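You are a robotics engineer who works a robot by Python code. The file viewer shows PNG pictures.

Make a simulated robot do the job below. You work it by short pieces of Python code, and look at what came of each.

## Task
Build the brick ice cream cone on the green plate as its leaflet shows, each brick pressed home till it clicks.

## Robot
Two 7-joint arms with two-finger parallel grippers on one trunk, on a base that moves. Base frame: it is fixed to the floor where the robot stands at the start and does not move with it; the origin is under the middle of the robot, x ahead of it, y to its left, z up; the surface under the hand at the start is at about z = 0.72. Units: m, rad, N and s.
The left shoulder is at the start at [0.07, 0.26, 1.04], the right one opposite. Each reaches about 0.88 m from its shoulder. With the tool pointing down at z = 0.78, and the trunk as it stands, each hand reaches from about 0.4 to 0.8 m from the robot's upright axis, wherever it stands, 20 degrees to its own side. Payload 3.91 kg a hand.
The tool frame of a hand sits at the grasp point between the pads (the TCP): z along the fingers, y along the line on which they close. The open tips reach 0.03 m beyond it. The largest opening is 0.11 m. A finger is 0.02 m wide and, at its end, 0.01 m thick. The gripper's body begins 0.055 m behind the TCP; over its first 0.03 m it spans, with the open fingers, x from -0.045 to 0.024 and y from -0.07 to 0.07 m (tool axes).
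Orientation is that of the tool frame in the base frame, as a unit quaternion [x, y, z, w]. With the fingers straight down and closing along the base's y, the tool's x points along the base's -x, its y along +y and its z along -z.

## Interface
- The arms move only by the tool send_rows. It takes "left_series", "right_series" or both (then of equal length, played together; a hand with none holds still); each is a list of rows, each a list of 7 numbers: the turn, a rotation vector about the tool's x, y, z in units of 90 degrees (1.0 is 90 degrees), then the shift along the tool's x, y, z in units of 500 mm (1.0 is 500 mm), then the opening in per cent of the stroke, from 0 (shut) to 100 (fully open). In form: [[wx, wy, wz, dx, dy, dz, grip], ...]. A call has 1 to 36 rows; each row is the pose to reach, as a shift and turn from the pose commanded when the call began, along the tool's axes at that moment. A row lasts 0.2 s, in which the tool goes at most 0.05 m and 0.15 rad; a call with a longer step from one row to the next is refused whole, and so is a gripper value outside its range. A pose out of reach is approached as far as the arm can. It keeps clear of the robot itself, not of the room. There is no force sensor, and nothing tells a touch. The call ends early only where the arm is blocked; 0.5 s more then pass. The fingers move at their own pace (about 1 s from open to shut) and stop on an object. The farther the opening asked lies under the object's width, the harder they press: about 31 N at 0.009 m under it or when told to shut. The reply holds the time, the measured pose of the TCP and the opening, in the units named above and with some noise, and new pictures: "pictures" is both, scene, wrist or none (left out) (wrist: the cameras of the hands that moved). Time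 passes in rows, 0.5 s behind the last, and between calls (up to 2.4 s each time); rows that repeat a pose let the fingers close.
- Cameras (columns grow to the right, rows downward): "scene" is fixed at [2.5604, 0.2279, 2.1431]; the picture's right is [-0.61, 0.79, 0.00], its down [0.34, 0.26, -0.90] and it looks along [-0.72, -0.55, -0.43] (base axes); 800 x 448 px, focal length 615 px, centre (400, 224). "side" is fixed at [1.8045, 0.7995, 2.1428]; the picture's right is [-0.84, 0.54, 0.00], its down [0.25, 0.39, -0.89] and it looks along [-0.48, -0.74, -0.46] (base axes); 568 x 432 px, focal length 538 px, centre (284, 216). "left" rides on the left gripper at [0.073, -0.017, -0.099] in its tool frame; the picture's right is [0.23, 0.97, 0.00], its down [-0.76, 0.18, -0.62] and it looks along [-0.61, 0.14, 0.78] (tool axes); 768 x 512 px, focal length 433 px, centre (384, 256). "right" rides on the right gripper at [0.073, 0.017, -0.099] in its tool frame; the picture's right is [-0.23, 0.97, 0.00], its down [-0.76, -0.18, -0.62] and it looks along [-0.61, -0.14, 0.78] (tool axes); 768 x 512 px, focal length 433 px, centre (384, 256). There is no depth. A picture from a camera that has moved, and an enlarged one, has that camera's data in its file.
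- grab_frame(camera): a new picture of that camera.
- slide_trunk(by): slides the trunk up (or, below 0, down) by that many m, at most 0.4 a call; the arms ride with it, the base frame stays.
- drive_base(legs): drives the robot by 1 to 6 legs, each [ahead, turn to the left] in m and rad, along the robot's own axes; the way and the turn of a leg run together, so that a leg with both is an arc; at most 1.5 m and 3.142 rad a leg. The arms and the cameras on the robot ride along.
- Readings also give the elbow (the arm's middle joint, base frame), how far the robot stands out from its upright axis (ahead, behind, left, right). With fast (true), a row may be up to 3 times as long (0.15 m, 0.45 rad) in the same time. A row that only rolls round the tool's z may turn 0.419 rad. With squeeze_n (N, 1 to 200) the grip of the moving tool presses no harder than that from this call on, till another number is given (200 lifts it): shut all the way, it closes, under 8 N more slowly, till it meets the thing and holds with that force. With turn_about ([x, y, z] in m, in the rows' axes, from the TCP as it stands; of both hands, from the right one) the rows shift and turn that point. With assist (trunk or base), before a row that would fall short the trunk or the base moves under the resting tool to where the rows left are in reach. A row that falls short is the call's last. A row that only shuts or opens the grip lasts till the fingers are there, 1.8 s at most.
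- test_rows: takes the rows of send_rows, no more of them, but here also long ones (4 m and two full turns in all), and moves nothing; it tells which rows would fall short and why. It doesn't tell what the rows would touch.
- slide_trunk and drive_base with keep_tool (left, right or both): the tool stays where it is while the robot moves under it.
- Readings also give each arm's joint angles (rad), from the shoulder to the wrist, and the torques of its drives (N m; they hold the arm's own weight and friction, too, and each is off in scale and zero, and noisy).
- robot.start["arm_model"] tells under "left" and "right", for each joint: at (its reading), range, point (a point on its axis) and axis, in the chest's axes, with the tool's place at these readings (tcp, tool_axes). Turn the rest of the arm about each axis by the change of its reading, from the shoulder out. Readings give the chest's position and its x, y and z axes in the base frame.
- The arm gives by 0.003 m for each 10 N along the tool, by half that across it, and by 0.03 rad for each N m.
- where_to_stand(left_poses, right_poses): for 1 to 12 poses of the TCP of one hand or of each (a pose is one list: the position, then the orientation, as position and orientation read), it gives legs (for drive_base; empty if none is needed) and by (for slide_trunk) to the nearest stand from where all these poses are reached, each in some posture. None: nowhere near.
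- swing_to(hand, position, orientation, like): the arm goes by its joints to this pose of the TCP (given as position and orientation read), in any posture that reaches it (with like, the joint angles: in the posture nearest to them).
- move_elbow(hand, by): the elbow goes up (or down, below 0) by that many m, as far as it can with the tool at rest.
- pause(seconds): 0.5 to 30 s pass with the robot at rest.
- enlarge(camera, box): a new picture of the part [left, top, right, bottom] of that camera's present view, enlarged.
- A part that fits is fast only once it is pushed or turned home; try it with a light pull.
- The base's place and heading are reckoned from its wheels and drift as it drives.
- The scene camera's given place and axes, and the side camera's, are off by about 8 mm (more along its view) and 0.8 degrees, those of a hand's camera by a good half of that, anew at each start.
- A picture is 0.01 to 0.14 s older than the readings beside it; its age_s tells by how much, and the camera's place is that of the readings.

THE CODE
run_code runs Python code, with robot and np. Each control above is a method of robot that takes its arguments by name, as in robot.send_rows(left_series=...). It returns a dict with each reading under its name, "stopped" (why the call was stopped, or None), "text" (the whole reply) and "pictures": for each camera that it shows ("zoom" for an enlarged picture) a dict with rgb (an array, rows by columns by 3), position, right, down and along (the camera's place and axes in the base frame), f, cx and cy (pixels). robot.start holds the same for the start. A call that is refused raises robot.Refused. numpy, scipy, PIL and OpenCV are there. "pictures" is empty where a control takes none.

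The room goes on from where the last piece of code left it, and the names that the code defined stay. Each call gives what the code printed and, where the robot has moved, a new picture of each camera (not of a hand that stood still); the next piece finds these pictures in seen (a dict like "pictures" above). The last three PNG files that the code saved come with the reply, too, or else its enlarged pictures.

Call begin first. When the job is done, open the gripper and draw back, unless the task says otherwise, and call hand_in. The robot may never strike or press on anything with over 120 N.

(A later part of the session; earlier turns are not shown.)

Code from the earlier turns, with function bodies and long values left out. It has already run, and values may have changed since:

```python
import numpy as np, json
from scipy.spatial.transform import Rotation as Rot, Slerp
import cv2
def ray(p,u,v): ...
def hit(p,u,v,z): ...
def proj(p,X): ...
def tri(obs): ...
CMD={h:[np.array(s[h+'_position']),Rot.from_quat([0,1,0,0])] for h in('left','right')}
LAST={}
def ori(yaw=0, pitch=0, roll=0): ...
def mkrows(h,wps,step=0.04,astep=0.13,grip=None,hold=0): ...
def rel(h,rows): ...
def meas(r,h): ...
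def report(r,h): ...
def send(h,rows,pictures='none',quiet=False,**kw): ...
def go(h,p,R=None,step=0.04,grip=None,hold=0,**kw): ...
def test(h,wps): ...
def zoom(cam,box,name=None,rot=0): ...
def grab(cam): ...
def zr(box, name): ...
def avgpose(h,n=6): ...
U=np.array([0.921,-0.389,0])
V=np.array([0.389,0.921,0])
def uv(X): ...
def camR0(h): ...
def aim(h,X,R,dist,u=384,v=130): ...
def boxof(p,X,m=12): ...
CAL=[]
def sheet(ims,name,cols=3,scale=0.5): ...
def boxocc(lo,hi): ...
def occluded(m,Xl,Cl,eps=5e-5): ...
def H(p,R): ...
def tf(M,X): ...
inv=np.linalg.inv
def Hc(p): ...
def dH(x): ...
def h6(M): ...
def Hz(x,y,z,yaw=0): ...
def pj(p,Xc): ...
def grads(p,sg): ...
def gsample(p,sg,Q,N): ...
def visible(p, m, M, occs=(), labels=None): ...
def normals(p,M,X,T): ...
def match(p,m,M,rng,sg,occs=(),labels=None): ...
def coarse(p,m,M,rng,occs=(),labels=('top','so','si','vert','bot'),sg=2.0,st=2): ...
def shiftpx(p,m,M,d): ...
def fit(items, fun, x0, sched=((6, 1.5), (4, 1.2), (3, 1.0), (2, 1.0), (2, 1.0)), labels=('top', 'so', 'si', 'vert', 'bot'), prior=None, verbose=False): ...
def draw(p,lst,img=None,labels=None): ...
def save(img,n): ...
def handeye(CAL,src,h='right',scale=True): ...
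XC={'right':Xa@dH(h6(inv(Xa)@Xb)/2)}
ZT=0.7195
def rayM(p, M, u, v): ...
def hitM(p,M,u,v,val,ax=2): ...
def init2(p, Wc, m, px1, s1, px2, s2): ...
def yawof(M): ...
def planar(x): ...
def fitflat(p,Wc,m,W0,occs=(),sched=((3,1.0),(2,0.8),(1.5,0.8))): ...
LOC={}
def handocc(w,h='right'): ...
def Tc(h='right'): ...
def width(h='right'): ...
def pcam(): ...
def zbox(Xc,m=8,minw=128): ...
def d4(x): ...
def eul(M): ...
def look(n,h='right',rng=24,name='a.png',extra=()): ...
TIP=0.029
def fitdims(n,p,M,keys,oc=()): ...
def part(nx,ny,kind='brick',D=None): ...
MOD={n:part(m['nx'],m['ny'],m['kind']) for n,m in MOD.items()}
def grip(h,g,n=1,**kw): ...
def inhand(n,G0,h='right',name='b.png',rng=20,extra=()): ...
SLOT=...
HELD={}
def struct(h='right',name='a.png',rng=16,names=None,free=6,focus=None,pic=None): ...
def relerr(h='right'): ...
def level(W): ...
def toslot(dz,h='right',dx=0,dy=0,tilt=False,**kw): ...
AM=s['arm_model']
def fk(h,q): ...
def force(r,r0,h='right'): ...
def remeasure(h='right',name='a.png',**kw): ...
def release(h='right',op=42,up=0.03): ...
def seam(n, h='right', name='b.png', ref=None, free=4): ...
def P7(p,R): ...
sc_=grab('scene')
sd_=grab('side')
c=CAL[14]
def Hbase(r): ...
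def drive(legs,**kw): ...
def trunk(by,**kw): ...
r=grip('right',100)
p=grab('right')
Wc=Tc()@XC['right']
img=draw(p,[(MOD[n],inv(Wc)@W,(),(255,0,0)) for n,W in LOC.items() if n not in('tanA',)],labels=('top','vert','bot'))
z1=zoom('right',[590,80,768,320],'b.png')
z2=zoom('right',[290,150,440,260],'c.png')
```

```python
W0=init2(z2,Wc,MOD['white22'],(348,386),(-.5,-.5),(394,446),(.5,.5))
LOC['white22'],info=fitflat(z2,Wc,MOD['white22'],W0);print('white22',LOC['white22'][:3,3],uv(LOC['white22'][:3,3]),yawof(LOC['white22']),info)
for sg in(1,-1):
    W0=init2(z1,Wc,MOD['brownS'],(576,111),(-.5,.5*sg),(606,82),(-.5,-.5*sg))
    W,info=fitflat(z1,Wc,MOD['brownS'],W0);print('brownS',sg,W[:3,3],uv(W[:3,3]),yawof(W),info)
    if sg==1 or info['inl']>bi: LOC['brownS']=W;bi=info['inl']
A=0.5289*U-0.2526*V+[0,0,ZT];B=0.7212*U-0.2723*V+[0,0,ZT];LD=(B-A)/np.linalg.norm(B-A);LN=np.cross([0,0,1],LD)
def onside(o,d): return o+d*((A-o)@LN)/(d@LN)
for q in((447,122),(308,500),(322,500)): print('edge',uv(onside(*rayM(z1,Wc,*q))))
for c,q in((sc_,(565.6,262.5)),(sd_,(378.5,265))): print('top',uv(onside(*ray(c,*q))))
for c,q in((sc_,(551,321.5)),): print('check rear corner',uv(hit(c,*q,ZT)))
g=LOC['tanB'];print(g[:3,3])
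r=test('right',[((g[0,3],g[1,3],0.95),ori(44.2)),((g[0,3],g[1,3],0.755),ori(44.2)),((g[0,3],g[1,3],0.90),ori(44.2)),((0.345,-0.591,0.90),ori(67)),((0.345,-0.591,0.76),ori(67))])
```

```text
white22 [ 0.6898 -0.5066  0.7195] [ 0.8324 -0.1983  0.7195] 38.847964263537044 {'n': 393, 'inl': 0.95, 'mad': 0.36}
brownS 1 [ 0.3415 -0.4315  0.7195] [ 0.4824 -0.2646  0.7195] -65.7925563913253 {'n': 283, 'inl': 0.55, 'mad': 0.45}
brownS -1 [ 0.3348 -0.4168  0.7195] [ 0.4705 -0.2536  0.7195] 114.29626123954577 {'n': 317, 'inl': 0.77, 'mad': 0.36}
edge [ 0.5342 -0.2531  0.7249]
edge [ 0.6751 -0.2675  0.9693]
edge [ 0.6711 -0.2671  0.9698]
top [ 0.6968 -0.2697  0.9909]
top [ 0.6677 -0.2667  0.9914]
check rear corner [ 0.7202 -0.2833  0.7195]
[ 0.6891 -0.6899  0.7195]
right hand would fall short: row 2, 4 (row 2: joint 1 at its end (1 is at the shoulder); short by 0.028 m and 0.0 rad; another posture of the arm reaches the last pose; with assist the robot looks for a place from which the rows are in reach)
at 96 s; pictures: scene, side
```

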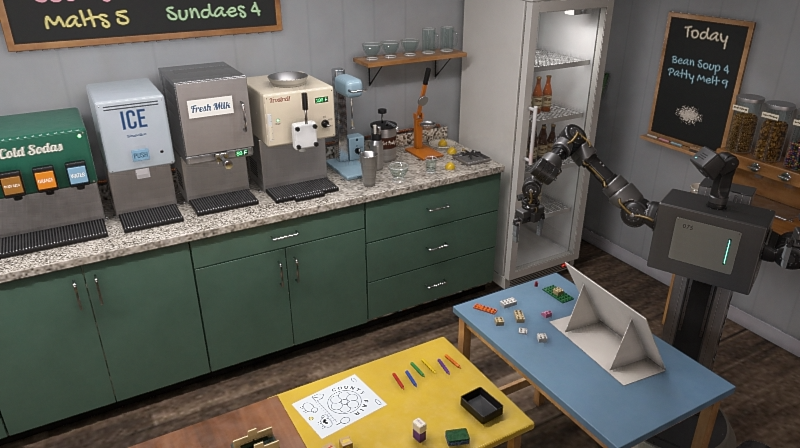

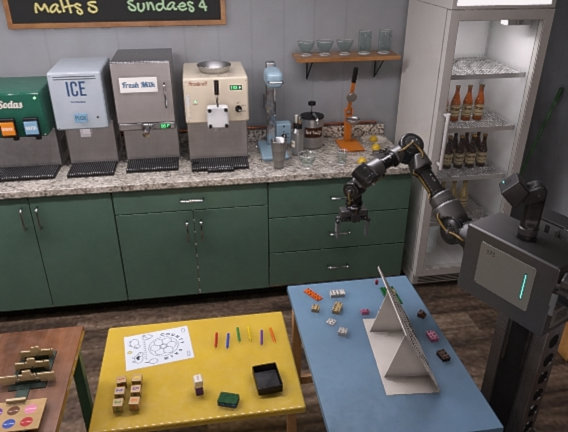

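```python
def fkT(h,q):
    a=AM[h];T=np.eye(4);pts=[];axs=[]
    for i in range(7):
        p_=np.array(a['point'][i]);ax=np.array(a['axis'][i]);ax=ax/np.linalg.norm(ax)
        pts.append(tf(T,p_));axs.append(T[:3,:3]@ax)
        R=cv2.Rodrigues(ax*(q[i]-a['at'][i]))[0];T=T@H(p_-R@p_,R)
    return T@H(a['tcp'],np.array(a['tool_axes']).T),np.array(pts),np.array(axs)
def ik(h,T,q0,it=60):
    q=np.array(q0,float)
    for k in range(it):
        F,pts,axs=fkT(h,q);e=np.r_[T[:3,3]-F[:3,3],cv2.Rodrigues(T[:3,:3]@F[:3,:3].T)[0].ravel()*0.3]
        if np.linalg.norm(e)<2e-4: return q,True
        J=np.vstack([np.cross(axs,F[:3,3]-pts).T,axs.T*0.3]);dq=J.T@np.linalg.solve(J@J.T+1e-4*np.eye(6),e)
        q+=dq*min(1,0.4/np.abs(dq).max())
    return q,False
LTOP=0.687*U-0.268*V+[0,0,0.992];LBOT=0.531*U-0.253*V+[0,0,0.72]
LEAF=np.array([LBOT+(LTOP-LBOT)*a+LN*b for a in np.linspace(0,1,16) for b in np.linspace(0,0.44,23)])
def segd(a,b,Pn):
    t=((Pn-a)@(b-a)/((b-a)@(b-a))).clip(0,1);return np.linalg.norm(Pn-a-t[:,None]*(b-a),axis=1).min()
def family(h,Tw,chest,q0,n=25):
    T=inv(chest)@Tw;q,ok=ik(h,T,q0);out=[]
    if not ok: return out
    rg=np.array(AM[h]['range'])
    for sg in(1,-1):
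        qq=q.copy();nv=None
        for k in range(n):
            F,pts,axs=fkT(h,qq);mg=np.minimum(qq-rg[:,0],rg[:,1]-qq);w_=tf(chest,pts)
            out.append((mg.min(),int(mg.argmin())+1,qq.copy(),w_[3],min(segd(w_[1],w_[3],LEAF),segd(w_[3],w_[5],LEAF))))
            J=np.vstack([np.cross(axs,F[:3,3]-pts).T,axs.T*0.3]);v=np.linalg.svd(J)[2][-1]
            v=v*sg*np.sign(v[2]) if nv is None else v*np.sign(v@nv);nv=v
            qq,ok=ik(h,T,qq+0.12*v)
            if not ok: break
    return out
qA=[0.1,2.2,-0.3,1.9,-1.1,0.5,0.75];qB=[2.0,0.4,1.5,1.6,1.0,0.7,-2.0]
def best(Tw,chest,q0):
    o=family('right',Tw,chest,q0)
    for t in o: t[2][6]=(t[2][6]+np.pi)%(2*np.pi)-np.pi
    if not o: return 'none'
    b=max(o,key=lambda t:t[0]);return 'margin %.2f (j%d) q %s elbow %s leaf %.3f'%(b[0],b[1],b[2].round(2),b[3].round(2),b[4])
for tz in(1.04,1.16):
    ch=Hz(0.2253,-0.0793,tz)
    for n,pp,y in(('tanB',(0.689,-0.69,0.755),44.2),('orange',(0.635,-0.785,0.75),96.6),('white22',(0.69,-0.507,0.755),38.8),('plate lo',(0.345,-0.591,0.78),67),('plate hi',(0.345,-0.591,0.92),67)):
        print(tz,n,'A',best(H(pp,ori(y)),ch,qA))
```

```text
1.04 tanB A margin 0.28 (j1) q [-0.87  2.26  0.02  1.52 -0.61  0.46  1.33] elbow [ 0.5  -0.63  1.17] leaf 0.167
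1.04 orange A margin 0.33 (j1) q [-0.82  2.12 -0.11  1.35 -0.62  0.55  0.17] elbow [ 0.46 -0.66  1.15] leaf 0.178
1.04 white22 A margin 0.20 (j1) q [-0.95  2.35  0.41  1.93 -0.79  0.18  1.85] elbow [ 0.54 -0.6   1.18] leaf 0.111
1.04 plate lo A margin -0.04 (j4) q [-0.22  2.36 -1.29  2.56  0.02 -0.22  0.59] elbow [ 0.36 -0.63  1.28] leaf 0.183
1.04 plate hi A margin -0.07 (j4) q [ 0.59  2.6  -0.91  2.58 -0.86  0.39  0.81] elbow [ 0.14 -0.56  1.31] leaf 0.231
1.16 tanB A margin -0.10 (j1) q [-1.25  2.33  0.    1.38 -0.25  0.4   1.49] elbow [ 0.55 -0.61  1.21] leaf 0.187
1.16 orange A margin -0.14 (j1) q [-1.29  2.17 -0.06  1.2  -0.2   0.52  0.4 ] elbow [ 0.51 -0.65  1.19] leaf 0.211
1.16 white22 A margin -0.07 (j1) q [-1.22  2.6   0.09  1.79 -0.26  0.08  1.95] elbow [ 0.61 -0.53  1.24] leaf 0.127
1.16 plate lo A margin 0.13 (j4) q [-0.45  1.96 -1.07  2.38 -0.03 -0.46  0.6 ] elbow [ 0.36 -0.7   1.26] leaf 0.183
1.16 plate hi A margin -0.06 (j4) q [-0.17  2.42 -1.31  2.57 -0.01 -0.16  0.6 ] elbow [ 0.35 -0.61  1.42] leaf 0.231
at 96 s; pictures: none, as the robot has not moved
```

```python
r=trunk(-0.12)
def safe(h,wps,**kw):
    rows=mkrows(h,wps,step=kw.get('step',0.04))
    t=robot.test_rows(**{h+'_series':rel(h,rows[::max(1,int(np.ceil(len(rows)/34)))]+rows[-1:])})['text']
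    if 'every row is in reach' not in t: raise RuntimeError(t)
    st={k:kw.pop(k) for k in('step','grip','hold') if k in kw}
    return send(h,mkrows(h,wps,**st),**kw)
def hover(n,dyaw=0,tipz=0.04,op=56,via=0.90,off=(0,0),h='right'):
    g=LOC[n];R=ori(yawof(g)+dyaw);c=tf(g,[[off[0],off[1],0]])[0]
    r=safe(h,[((c[0],c[1],via),R)],grip=op,quiet=True)
    r=safe(h,[((c[0],c[1],ZT+TIP+tipz),R)],step=0.025,hold=2)
    print('elbow',r[h+'_elbow'],'q',r[h+'_joint angles']);return r
LOC['tanB']=LOC['tanB']@Hz(0,0,0,-90)
r=hover('tanB',via=0.93);p,M=look('tanB',rng=70)
```

```text
left t=97.7 pos [0.4803 0.2321 1.0979] err(mm) [-0.3 -0.1  0.5] rot err(deg) [ 0.02 -0.11  0.  ] w 0.11 stopped None
right t=97.7 pos [ 0.5224 -0.6769  0.9513] err(mm) [-3.397   2.6986  1.3   ] rot err(deg) [-0.    0.   -0.04] w 0.11 stopped None
[0.2238, -0.0792, 1.0402] None
right t=101.1 pos [ 0.6871 -0.6879  0.7872] err(mm) [-2.006   1.9902 -1.3   ] rot err(deg) [-0.04  0.11  0.11] w 0.062 stopped None
elbow [0.478, -0.6429, 1.1734] q [-0.806, 2.185, 0.168, 1.525, -0.85, 0.44, 1.23]
tanB shift [-22.   4.] {'n': 393, 'inl': 0.92, 'mad': 0.26} at [ 0.69   -0.692   0.7214] yaw 43.83 moved mm [ 0.8596 -2.1441  1.9225]
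at 101 s; pictures: scene, right, left, side, a.png
```

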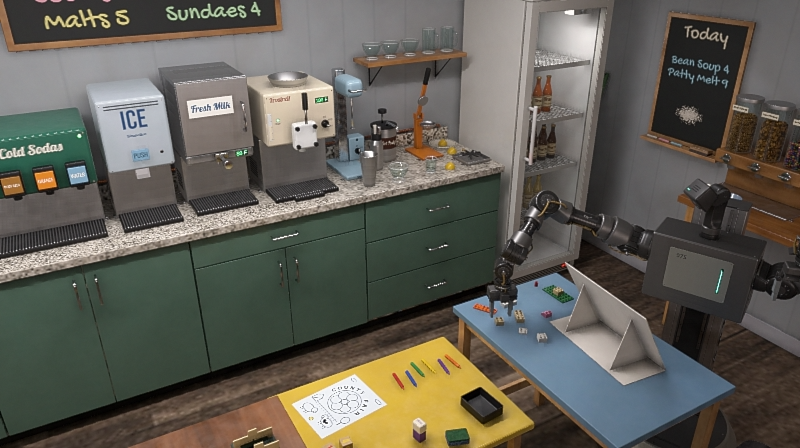

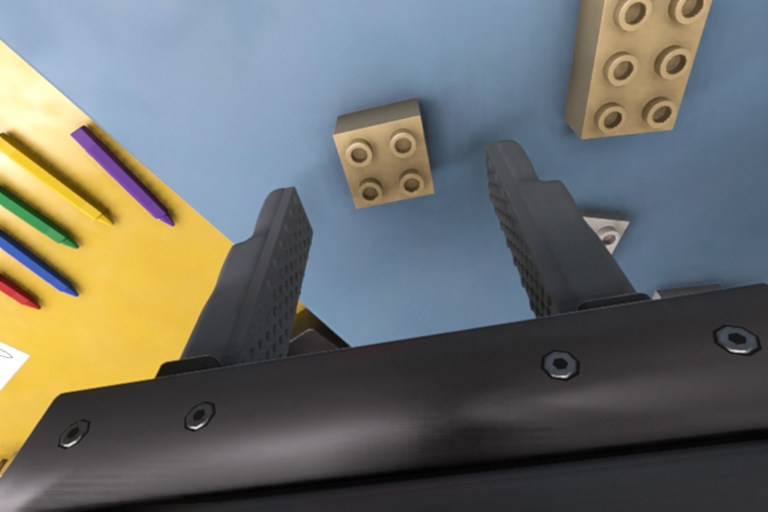

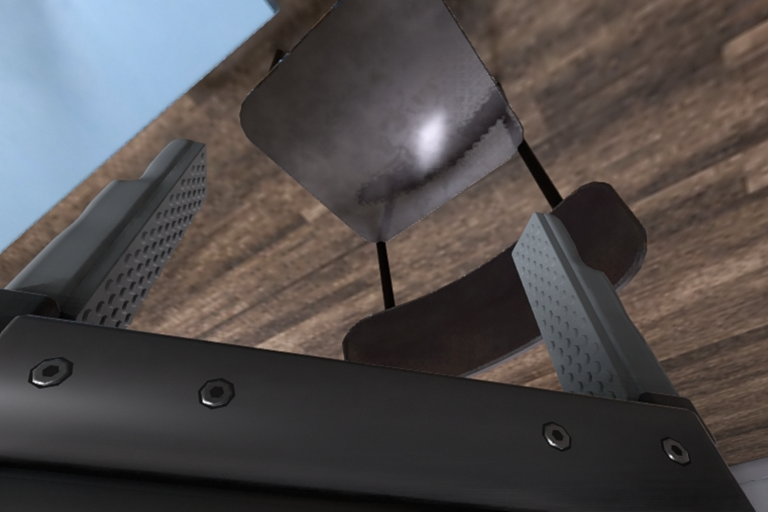

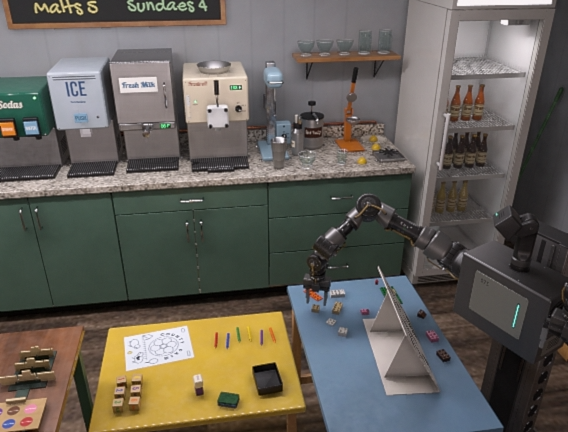

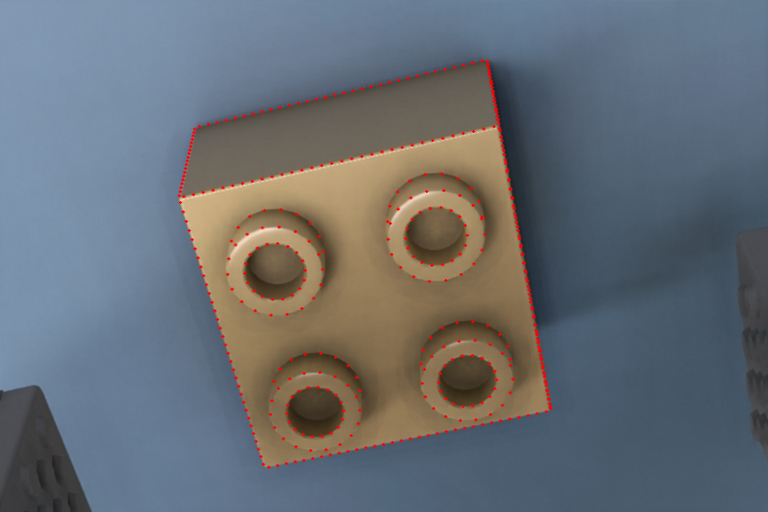

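```python
def pick(n,tipz=0.005,off=(0,0),dyaw=0,h='right',lift=0.05,pre=32):
    for k,zz in enumerate((tipz+0.012,tipz,tipz)):
        g=LOC[n];c=tf(g,[[off[0],off[1],0]])[0];R=ori(yawof(g)+dyaw)
        T=np.r_[c[:2],g[2,3]+TIP+zz]-R.apply([0.001,0,0])
        if k==2 and np.linalg.norm(T-CMD[h][0])<0.0004: break
        r=go(h,T,R,step=0.01,hold=2,quiet=True);look(n,h)
    G0=inv(Tc(h))@LOC[n];print('before closing, in tool mm',G0[:3,3]*1000)
    grip(h,pre,quiet=True);r=grip(h,0)
    r=go(h,CMD[h][0]+[0,0,lift],step=0.015,hold=1)
    G0[1,3]-=tf(G0,[[off[0],off[1],0]])[0,1]
    G=inhand(n,G0,h);HELD[h]=(n,G);return G
G=pick('tanB')
```

```text
tanB shift [ 6. -2.] {'n': 346, 'inl': 0.92, 'mad': 0.25} at [ 0.6899 -0.6914  0.7206] yaw 43.96 moved mm [-0.0985  0.6319 -0.8686]
tanB shift [-4.  0.] {'n': 349, 'inl': 0.91, 'mad': 0.25} at [ 0.6904 -0.6914  0.7199] yaw 44.11 moved mm [ 0.5501 -0.0387 -0.6249]
tanB shift [2. 8.] {'n': 347, 'inl': 0.9, 'mad': 0.24} at [ 0.6907 -0.6912  0.7208] yaw 44.27 moved mm [0.2387 0.2906 0.9117]
before closing, in tool mm [ 0.6264  0.0424 33.0883]
right t=105.5 pos [ 0.6885 -0.6893  0.7545] err(mm) [-2.6352  1.445   0.5709] rot err(deg) [-0.04  0.11  0.19] w 0.0309 stopped None
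right t=106.7 pos [ 0.6881 -0.6891  0.8049] err(mm) [-3.0352  1.645   0.9709] rot err(deg) [-0.04  0.11  0.19] w 0.0309 stopped None
tanB in hand: shift [ 2. -4.] {'n': 291, 'inl': 0.83, 'mad': 0.36} pos(tool) mm [ 0.4534  0.2017 33.9961] eul [0.3588 0.0557 0.0509]
at 107 s; pictures: scene, right, side, a.png, b.png
```

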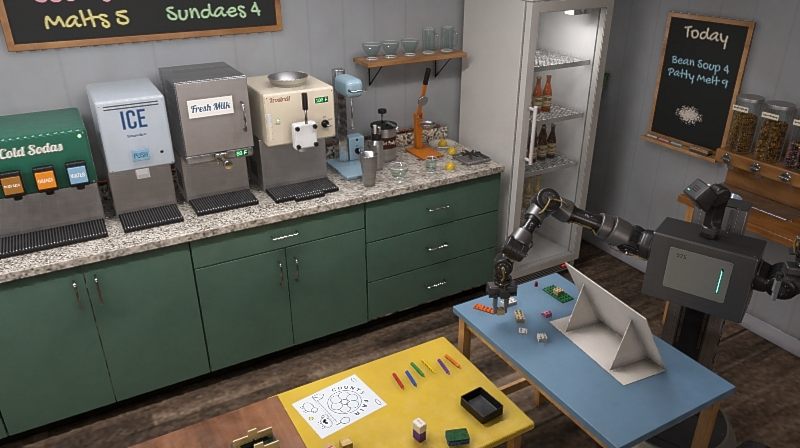

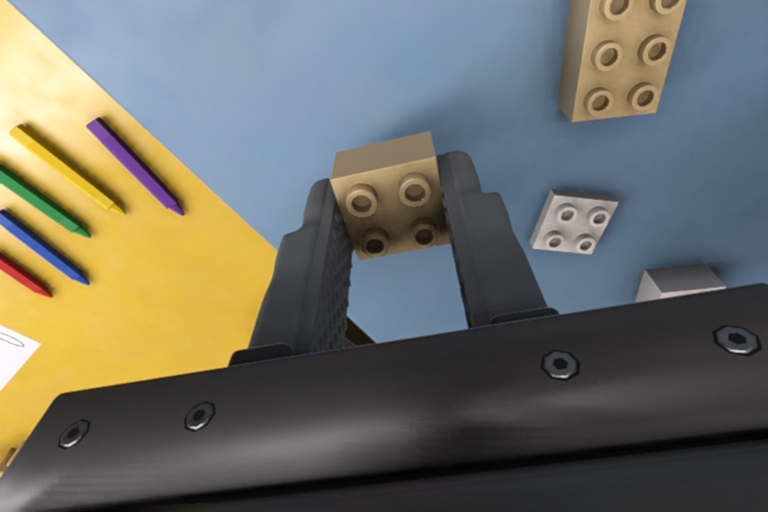

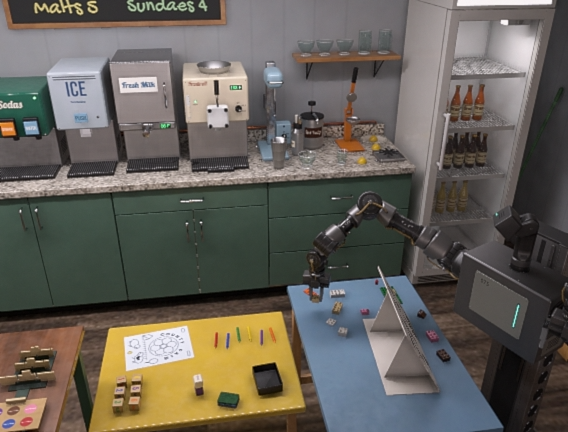

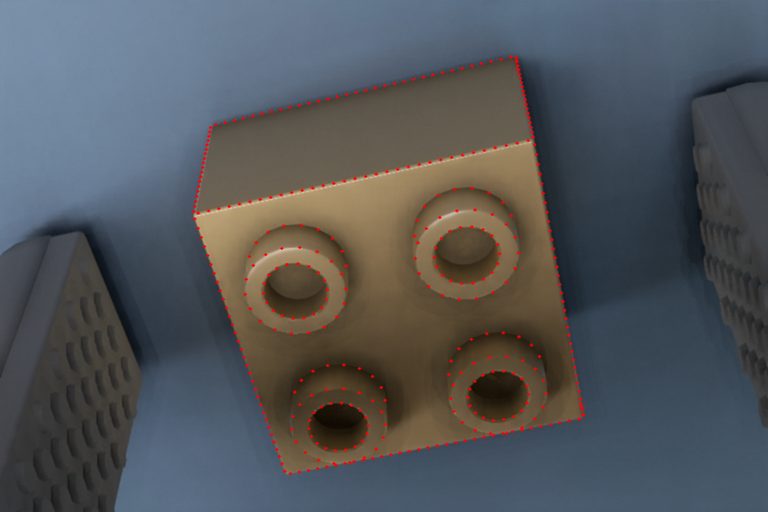

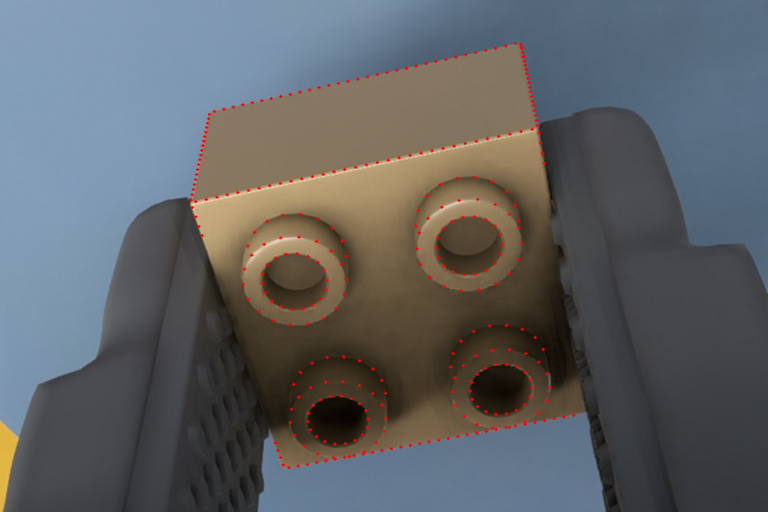

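```python
r=safe('right',[((0.47,-0.68,0.83),ori(67))],quiet=True)
r=trunk(0.16)
def slotpose(dz,h='right',flip=0):
    n,G=HELD[h];S=level(LOC['plate'])@SLOT[n]@Hz(0,0,dz)
    R0=CMD[h][1];a=yawof(S)-yawof(Tc(h)@G);R=Rot.from_euler('z',a,degrees=True)*R0
    return S[:3,3]-R.apply(G[:3,3]),R
T,R=slotpose(0.03)
r=safe('right',[(np.r_[0.42,-0.65,0.90],R),(T+[0,0,0.03],R),(T,R)],hold=2);print(r['right_joint angles'],r['right_elbow'])
struct(rng=30);E=relerr()
```

```text
left t=111.0 pos [0.4796 0.2317 1.2573] err(mm) [-1.  -0.5 -0.1] rot err(deg) [0. 0. 0.] w 0.11 stopped None
right t=111.0 pos [ 0.4658 -0.6802  0.9903] err(mm) [-4.2 -0.2  0.3] rot err(deg) [ 0.13  0.22 -0.26] w 0.0309 stopped None
[0.224, -0.0775, 1.2007] None
right t=113.0 pos [ 0.3413 -0.5874  0.8126] err(mm) [-4.4792  3.0441  2.2762] rot err(deg) [ 0.03  0.16 -0.16] w 0.0309 stopped None
[0.332, 1.854, -1.522, 2.368, -0.431, -0.468, 0.627] [0.2685, -0.7099, 1.2731]
 struct: shift [-14.   0.] {'n': 781, 'inl': 0.93, 'mad': 0.24} at [ 0.3488 -0.5929  0.7186] eul [ 0.07  0.02 66.95]
 >> tanB vs slot: mm [ 0.57  3.98 32.16] deg [0.28 0.04 0.01]
at 113 s; pictures: scene, right, left, side, a.png
```

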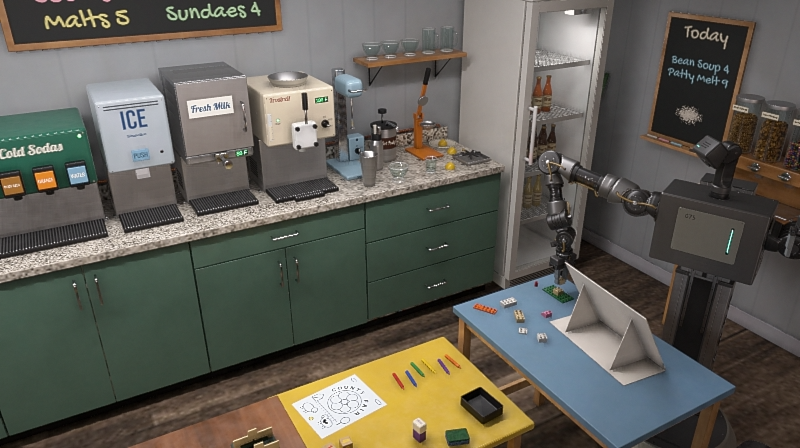

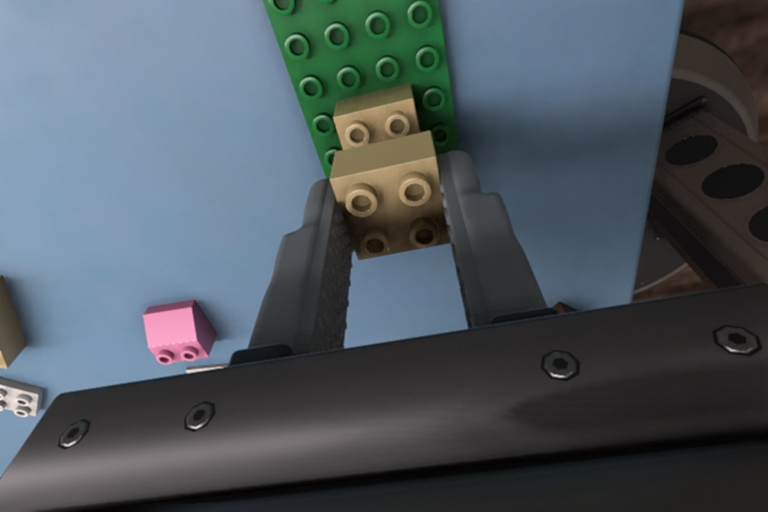

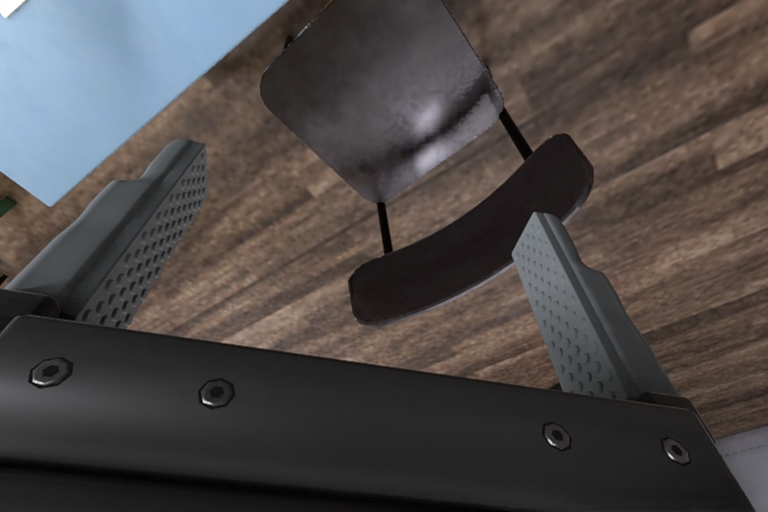

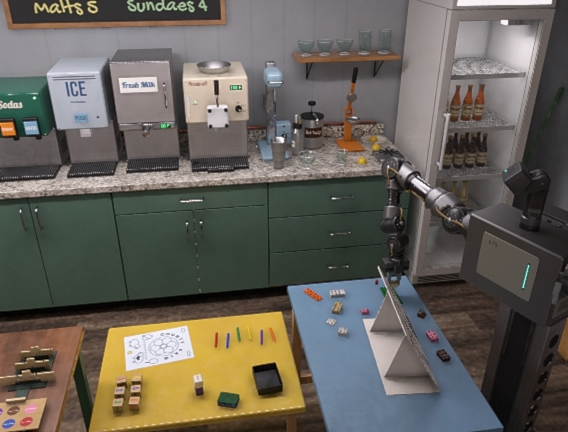

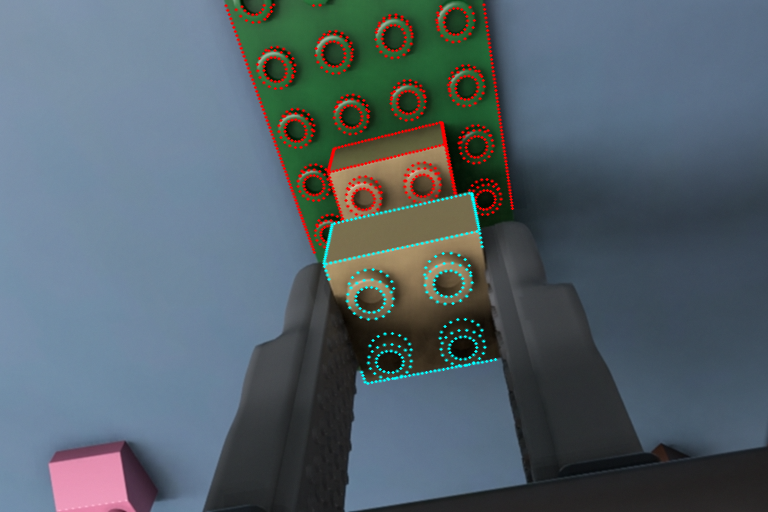

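```python
import io,contextlib
def silent(f,*a,**k):
    b=io.StringIO()
    with contextlib.redirect_stdout(b): o=f(*a,**k)
    LAST['out']=b.getvalue();return o
def align(h='right',seq=(0.015,0.008,0.006),tol=0.00025,fin=0.0055,**kw):
    n,G=HELD[h];HELD[h]=(n,inhand(n,G,h,rng=10))
    for dz in seq:
        toslot(dz,h,step=0.01,hold=1,quiet=True);struct(h,**kw);E=relerr(h)
    for k in range(6):
        if np.abs(E[:2,3]).max()<tol and abs(yawof(E))<0.25: break
        toslot(fin,h,hold=1,quiet=True);struct(h,**kw);E=relerr(h)
    return E
ST={}
def press(h='right',Fmin=24,Fmax=36,nmax=16,step=0.002,start=True,**kw):
    if start:
        E=silent(relerr,h);ST.update(r0=LAST['r'],z0=CMD[h][0][2]-E[2,3],G0=HELD[h][1].copy(),zp=LOC['plate'][2,3])
    for k in range(nmax):
        r=go(h,CMD[h][0]-[0,0,step],hold=1,quiet=True);F=force(r,ST['r0'],h)
        if F[2]>4: LOC['plate'][2,3]-=step*0.7
        E=silent(remeasure,h,**kw);G=HELD[h][1];slip=(ST['G0'][2,3]-G[2,3])*1000
        print('cmd %.1f F'%((CMD[h][0][2]-ST['z0'])*1000),F.round(1),'off mm',(E[:3,3]*1000).round(2),'deg',eul(E).round(2),'slip %.1f'%slip,'plate eul',eul(LOC['plate']).round(2),[l.split("'inl': ")[1][:4] for l in LAST['out'].split('\n') if "'inl'" in l])
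        if r['stopped'] or F[2]>Fmax or slip>2.0 or (E[2,3]<0.0009 and F[2]>Fmin) or np.abs(eul(E)[:2]).max()>2.5 or np.abs(eul(LOC['plate'])[:2]).max()>2.0: break
    return E
def unload(h='right'):
    dz=ST['zp']-LOC['plate'][2,3]
    r=go(h,CMD[h][0]+[0,0,dz],step=0.005,hold=1,quiet=True);LOC['plate'][2,3]+=dz
    print('unloaded F',force(r,ST['r0'],h).round(1));return r
E=align()
E=press()
```

```text
tanB in hand: shift [ 0. -2.] {'n': 293, 'inl': 0.86, 'mad': 0.38} pos(tool) mm [ 0.7335  0.1654 33.7548] eul [0.2646 0.1081 0.0016]
 struct: shift [ 4. -2.] {'n': 790, 'inl': 0.94, 'mad': 0.26} at [ 0.3475 -0.5929  0.7196] eul [-0.21  0.07 66.92]
 >> tanB vs slot: mm [ 0.49 -1.41 13.96] deg [0.48 0.03 0.03]
 struct: shift [2. 2.] {'n': 786, 'inl': 0.96, 'mad': 0.24} at [ 0.3474 -0.5921  0.7193] eul [-0.12 -0.02 66.93]
 >> tanB vs slot: mm [-0.61 -0.24  8.31] deg [ 0.38  0.13 -0.01]
 struct: shift [-2. -2.] {'n': 773, 'inl': 0.96, 'mad': 0.25} at [ 0.3476 -0.5926  0.719 ] eul [-0.09  0.02 66.95]
 >> tanB vs slot: mm [0.32 0.37 6.25] deg [ 0.36  0.08 -0.01]
 struct: shift [-2.  0.] {'n': 774, 'inl': 0.95, 'mad': 0.23} at [ 0.348  -0.5929  0.7185] eul [-0.11 -0.03 66.95]
 >> tanB vs slot: mm [0.13 0.45 6.09] deg [ 0.37  0.13 -0.  ]
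 struct: shift [2. 2.] {'n': 788, 'inl': 0.96, 'mad': 0.26} at [ 0.3477 -0.5921  0.7191] eul [-0.1  -0.07 66.97]
 >> tanB vs slot: mm [-0.55 -0.54  4.84] deg [ 0.37  0.18 -0.02]
 struct: shift [-2.  0.] {'n': 773, 'inl': 0.95, 'mad': 0.25} at [ 0.3479 -0.5923  0.7192] eul [-0.09 -0.   66.98]
 >> tanB vs slot: mm [0.06 0.28 5.44] deg [ 0.35  0.11 -0.01]
 struct: shift [-2.  0.] {'n': 775, 'inl': 0.96, 'mad': 0.23} at [ 0.3482 -0.5924  0.7192] eul [-0.11 -0.02 66.99]
 >> tanB vs slot: mm [-0.03  0.19  5.51] deg [ 0.37  0.12 -0.  ]
cmd 3.5 F [ 0.  -0.4  1.7] off mm [-0.12  0.2   4.35] deg [ 0.32 -0.01 -0.01] slip 0.2 plate eul [-0.12 -0.04 66.97] ['0.91', '0.95']
cmd 1.5 F [ 0.7 -0.2  6. ] off mm [-0.1   0.21  3.76] deg [0.28 0.04 0.11] slip 0.2 plate eul [-0.06 -0.11 66.84] ['0.89', '0.95']
cmd -0.5 F [ 1.4 -1.  10.7] off mm [-0.09  0.22  3.35] deg [0.22 0.08 0.11] slip 0.2 plate eul [-0.01 -0.17 66.85] ['0.89', '0.95']
cmd -2.5 F [ 1.2 -0.7  7.4] off mm [0.03 0.17 0.76] deg [ 0.27 -0.08  0.1 ] slip 0.1 plate eul [-0.07 -0.15 66.84] ['0.9,', '0.94']
cmd -4.5 F [ 0.  -0.4 13.5] off mm [0.03 0.15 0.47] deg [ 0.21 -0.05  0.07] slip 0.1 plate eul [-0.03 -0.18 66.84] ['0.92', '0.94']
cmd -6.5 F [ 0.4 -1.1 15.7] off mm [0.03 0.16 0.46] deg [ 0.19 -0.04  0.07] slip 0.1 plate eul [-0.01 -0.19 66.84] ['0.9,', '0.94']
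cmd -8.5 F [ 2.  -2.6 20.9] off mm [0.04 0.17 0.45] deg [ 0.2  -0.02  0.08] slip 0.1 plate eul [-0.01 -0.21 66.84] ['0.9,', '0.94']
cmd -10.5 F [ 2.2 -3.1 26.2] off mm [0.06 0.17 0.42] deg [ 0.16 -0.01  0.08] slip 0.1 plate eul [ 0.1  -0.27 66.85] ['0.9,', '0.94']
at 121 s; pictures: scene, right, side, b.png, a.png
```

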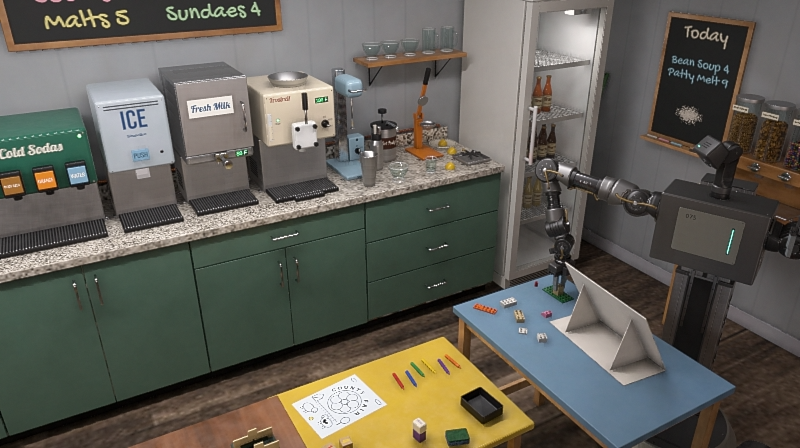

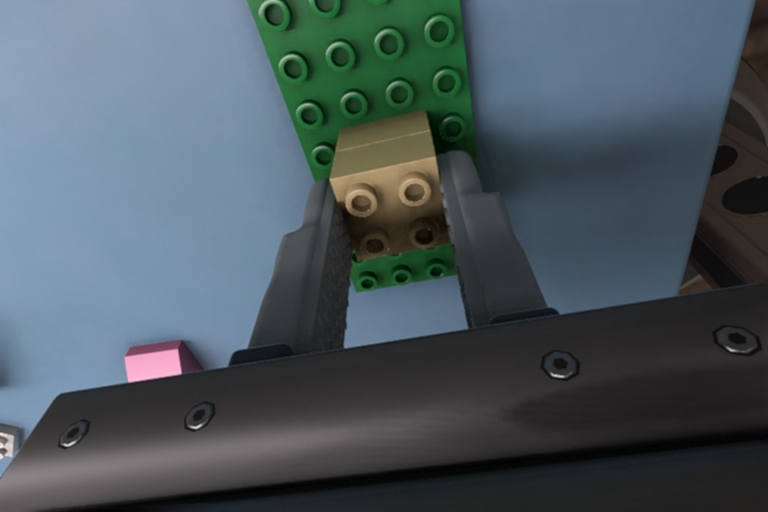

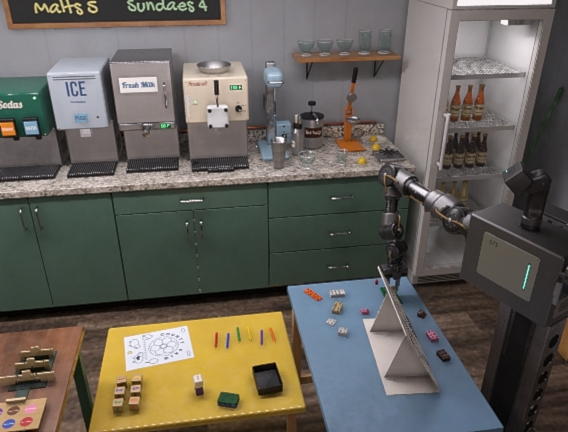

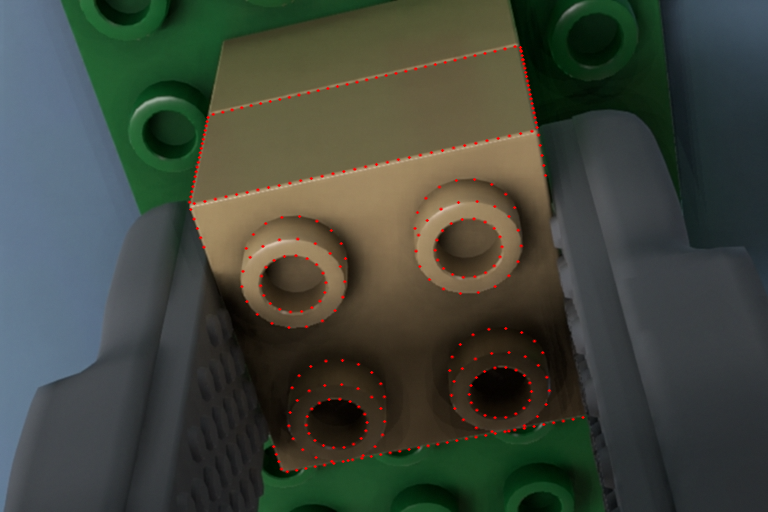

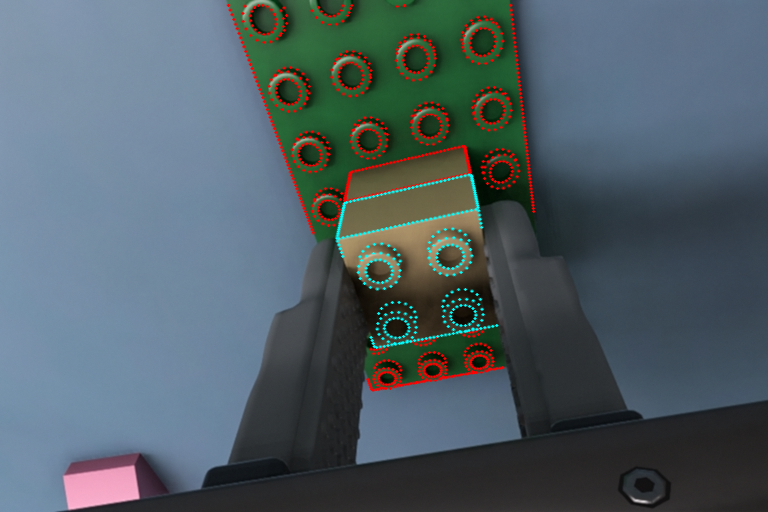

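```python
unload();r=release(up=0.05);struct(name='c.png')
def tofar():
    r=safe('right',[(np.r_[CMD['right'][0][:2],max(CMD['right'][0][2],0.93)],None),((0.47,-0.68,1.0),ori(67))],quiet=True)
    return trunk(1.04-round(r['chest position'][2],2))
r=tofar()
for n in('tan24','orange','white24','whiteP','pinkS','red'): LOC[n][:2,3]+=[0.0015,-0.002]
r=hover('tan24',via=0.85);p,M=look('tan24',rng=40)
```

```text
unloaded F [0.3 0.1 1.5]
right t=124.0 pos [ 0.3438 -0.5901  0.8298] err(mm) [-4.5462  1.6066  0.9767] rot err(deg) [ 0.06  0.32 -0.14] w 0.0459 stopped None
 struct: shift [0. 2.] {'n': 1445, 'inl': 0.91, 'mad': 0.31} at [ 0.3486 -0.592   0.7185] eul [-0.12  0.02 66.8 ]
Traceback (most recent call last):
  File "code43", line 5, in <module>
    r=tofar()
  File "code43", line 3, in tofar
    r=safe('right',[(np.r_[CMD['right'][0][:2],max(CMD['right'][0][2],0.93)],None),((0.47,-0.68,1.0),ori(67))],quiet=True)
  File "code39", line 5, in safe
    if 'every row is in reach' not in t: raise RuntimeError(t)
                                         ^^^^^^^^^^^^^^^^^^^^^
RuntimeError: right hand would fall short: row 3 (row 3: joint 4 at its end (1 is at the shoulder); short by 0.028 m and 0.0 rad; another posture of the arm reaches the last pose; with assist the robot looks for a place from which the rows are in reach)
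at 124 s; pictures: scene, right, side, c.png
```

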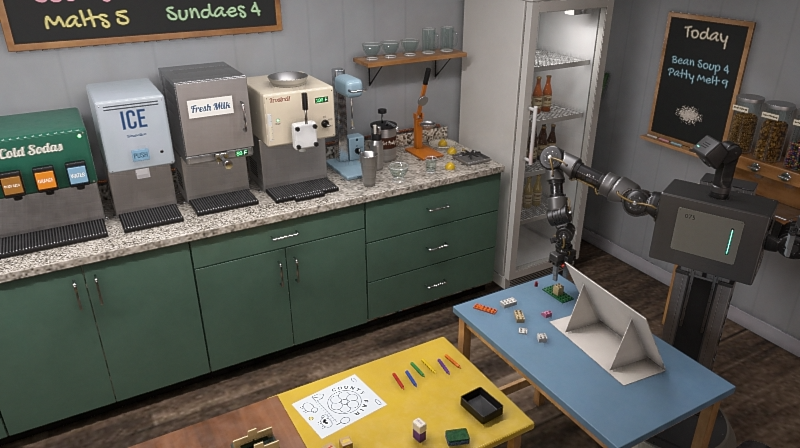

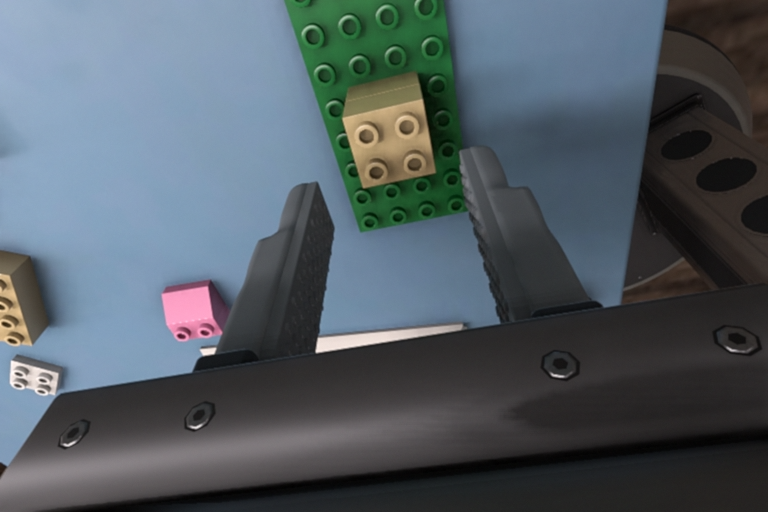

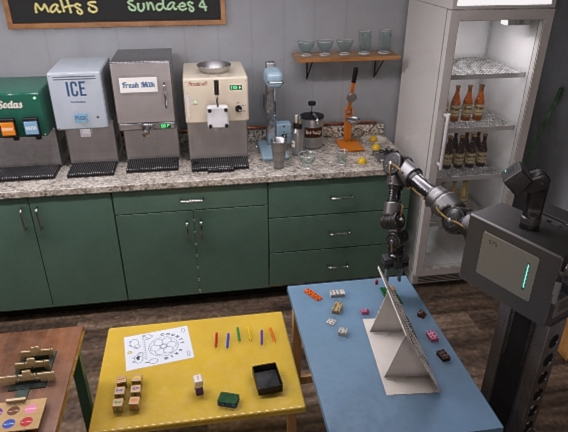

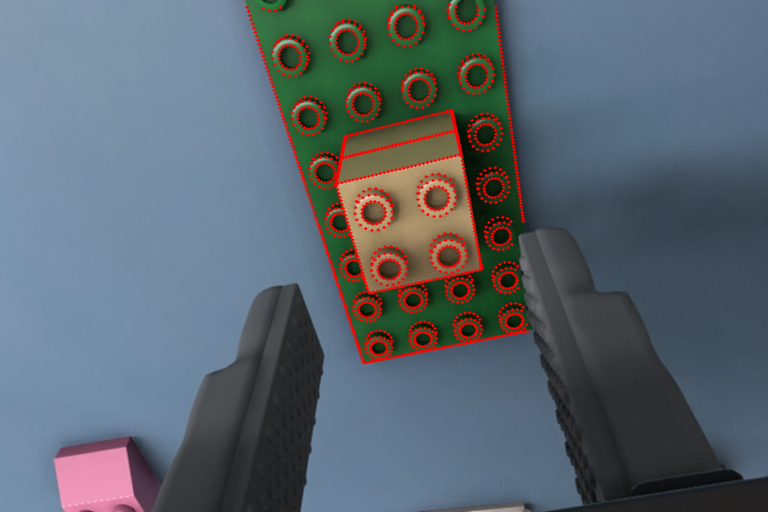

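```python
def tofar():
    cz=round(LAST['r']['chest position'][2],2)
    r=safe('right',[(np.r_[0.41,-0.65,CMD['right'][0][2]+0.04],ori(67)),((0.47,-0.68,0.84+cz-1.04),ori(67))],quiet=True)
    return trunk(1.04-cz)
r=tofar()
for n in('tan24','orange','white24','whiteP','pinkS','red'): LOC[n][:2,3]+=[0.0015,-0.002]
r=hover('tan24',via=0.85);p,M=look('tan24',rng=40)
```

```text
left t=128.6 pos [0.4797 0.232  1.0978] err(mm) [-0.9 -0.2  0.4] rot err(deg) [ 0.02 -0.11  0.  ] w 0.11 stopped None
right t=128.6 pos [ 0.468  -0.6796  0.8416] err(mm) [-2.   0.4  1.6] rot err(deg) [ 0.06  0.32 -0.16] w 0.0459 stopped None
[0.2236, -0.0787, 1.0405] None
right t=131.2 pos [ 0.6066 -0.6436  0.7904] err(mm) [-3.4879  0.664   1.9   ] rot err(deg) [0.18 0.18 0.11] w 0.0618 stopped None
elbow [0.3998, -0.677, 1.1736] q [-0.504, 2.021, 0.07, 1.908, -0.998, 0.223, 1.449]
tan24 shift [4. 6.] {'n': 554, 'inl': 0.95, 'mad': 0.27} at [ 0.6111 -0.6432  0.7187] yaw 37.45 moved mm [ 0.9828  1.0789 -0.8142]
at 131 s; pictures: scene, right, left, side, a.png
```

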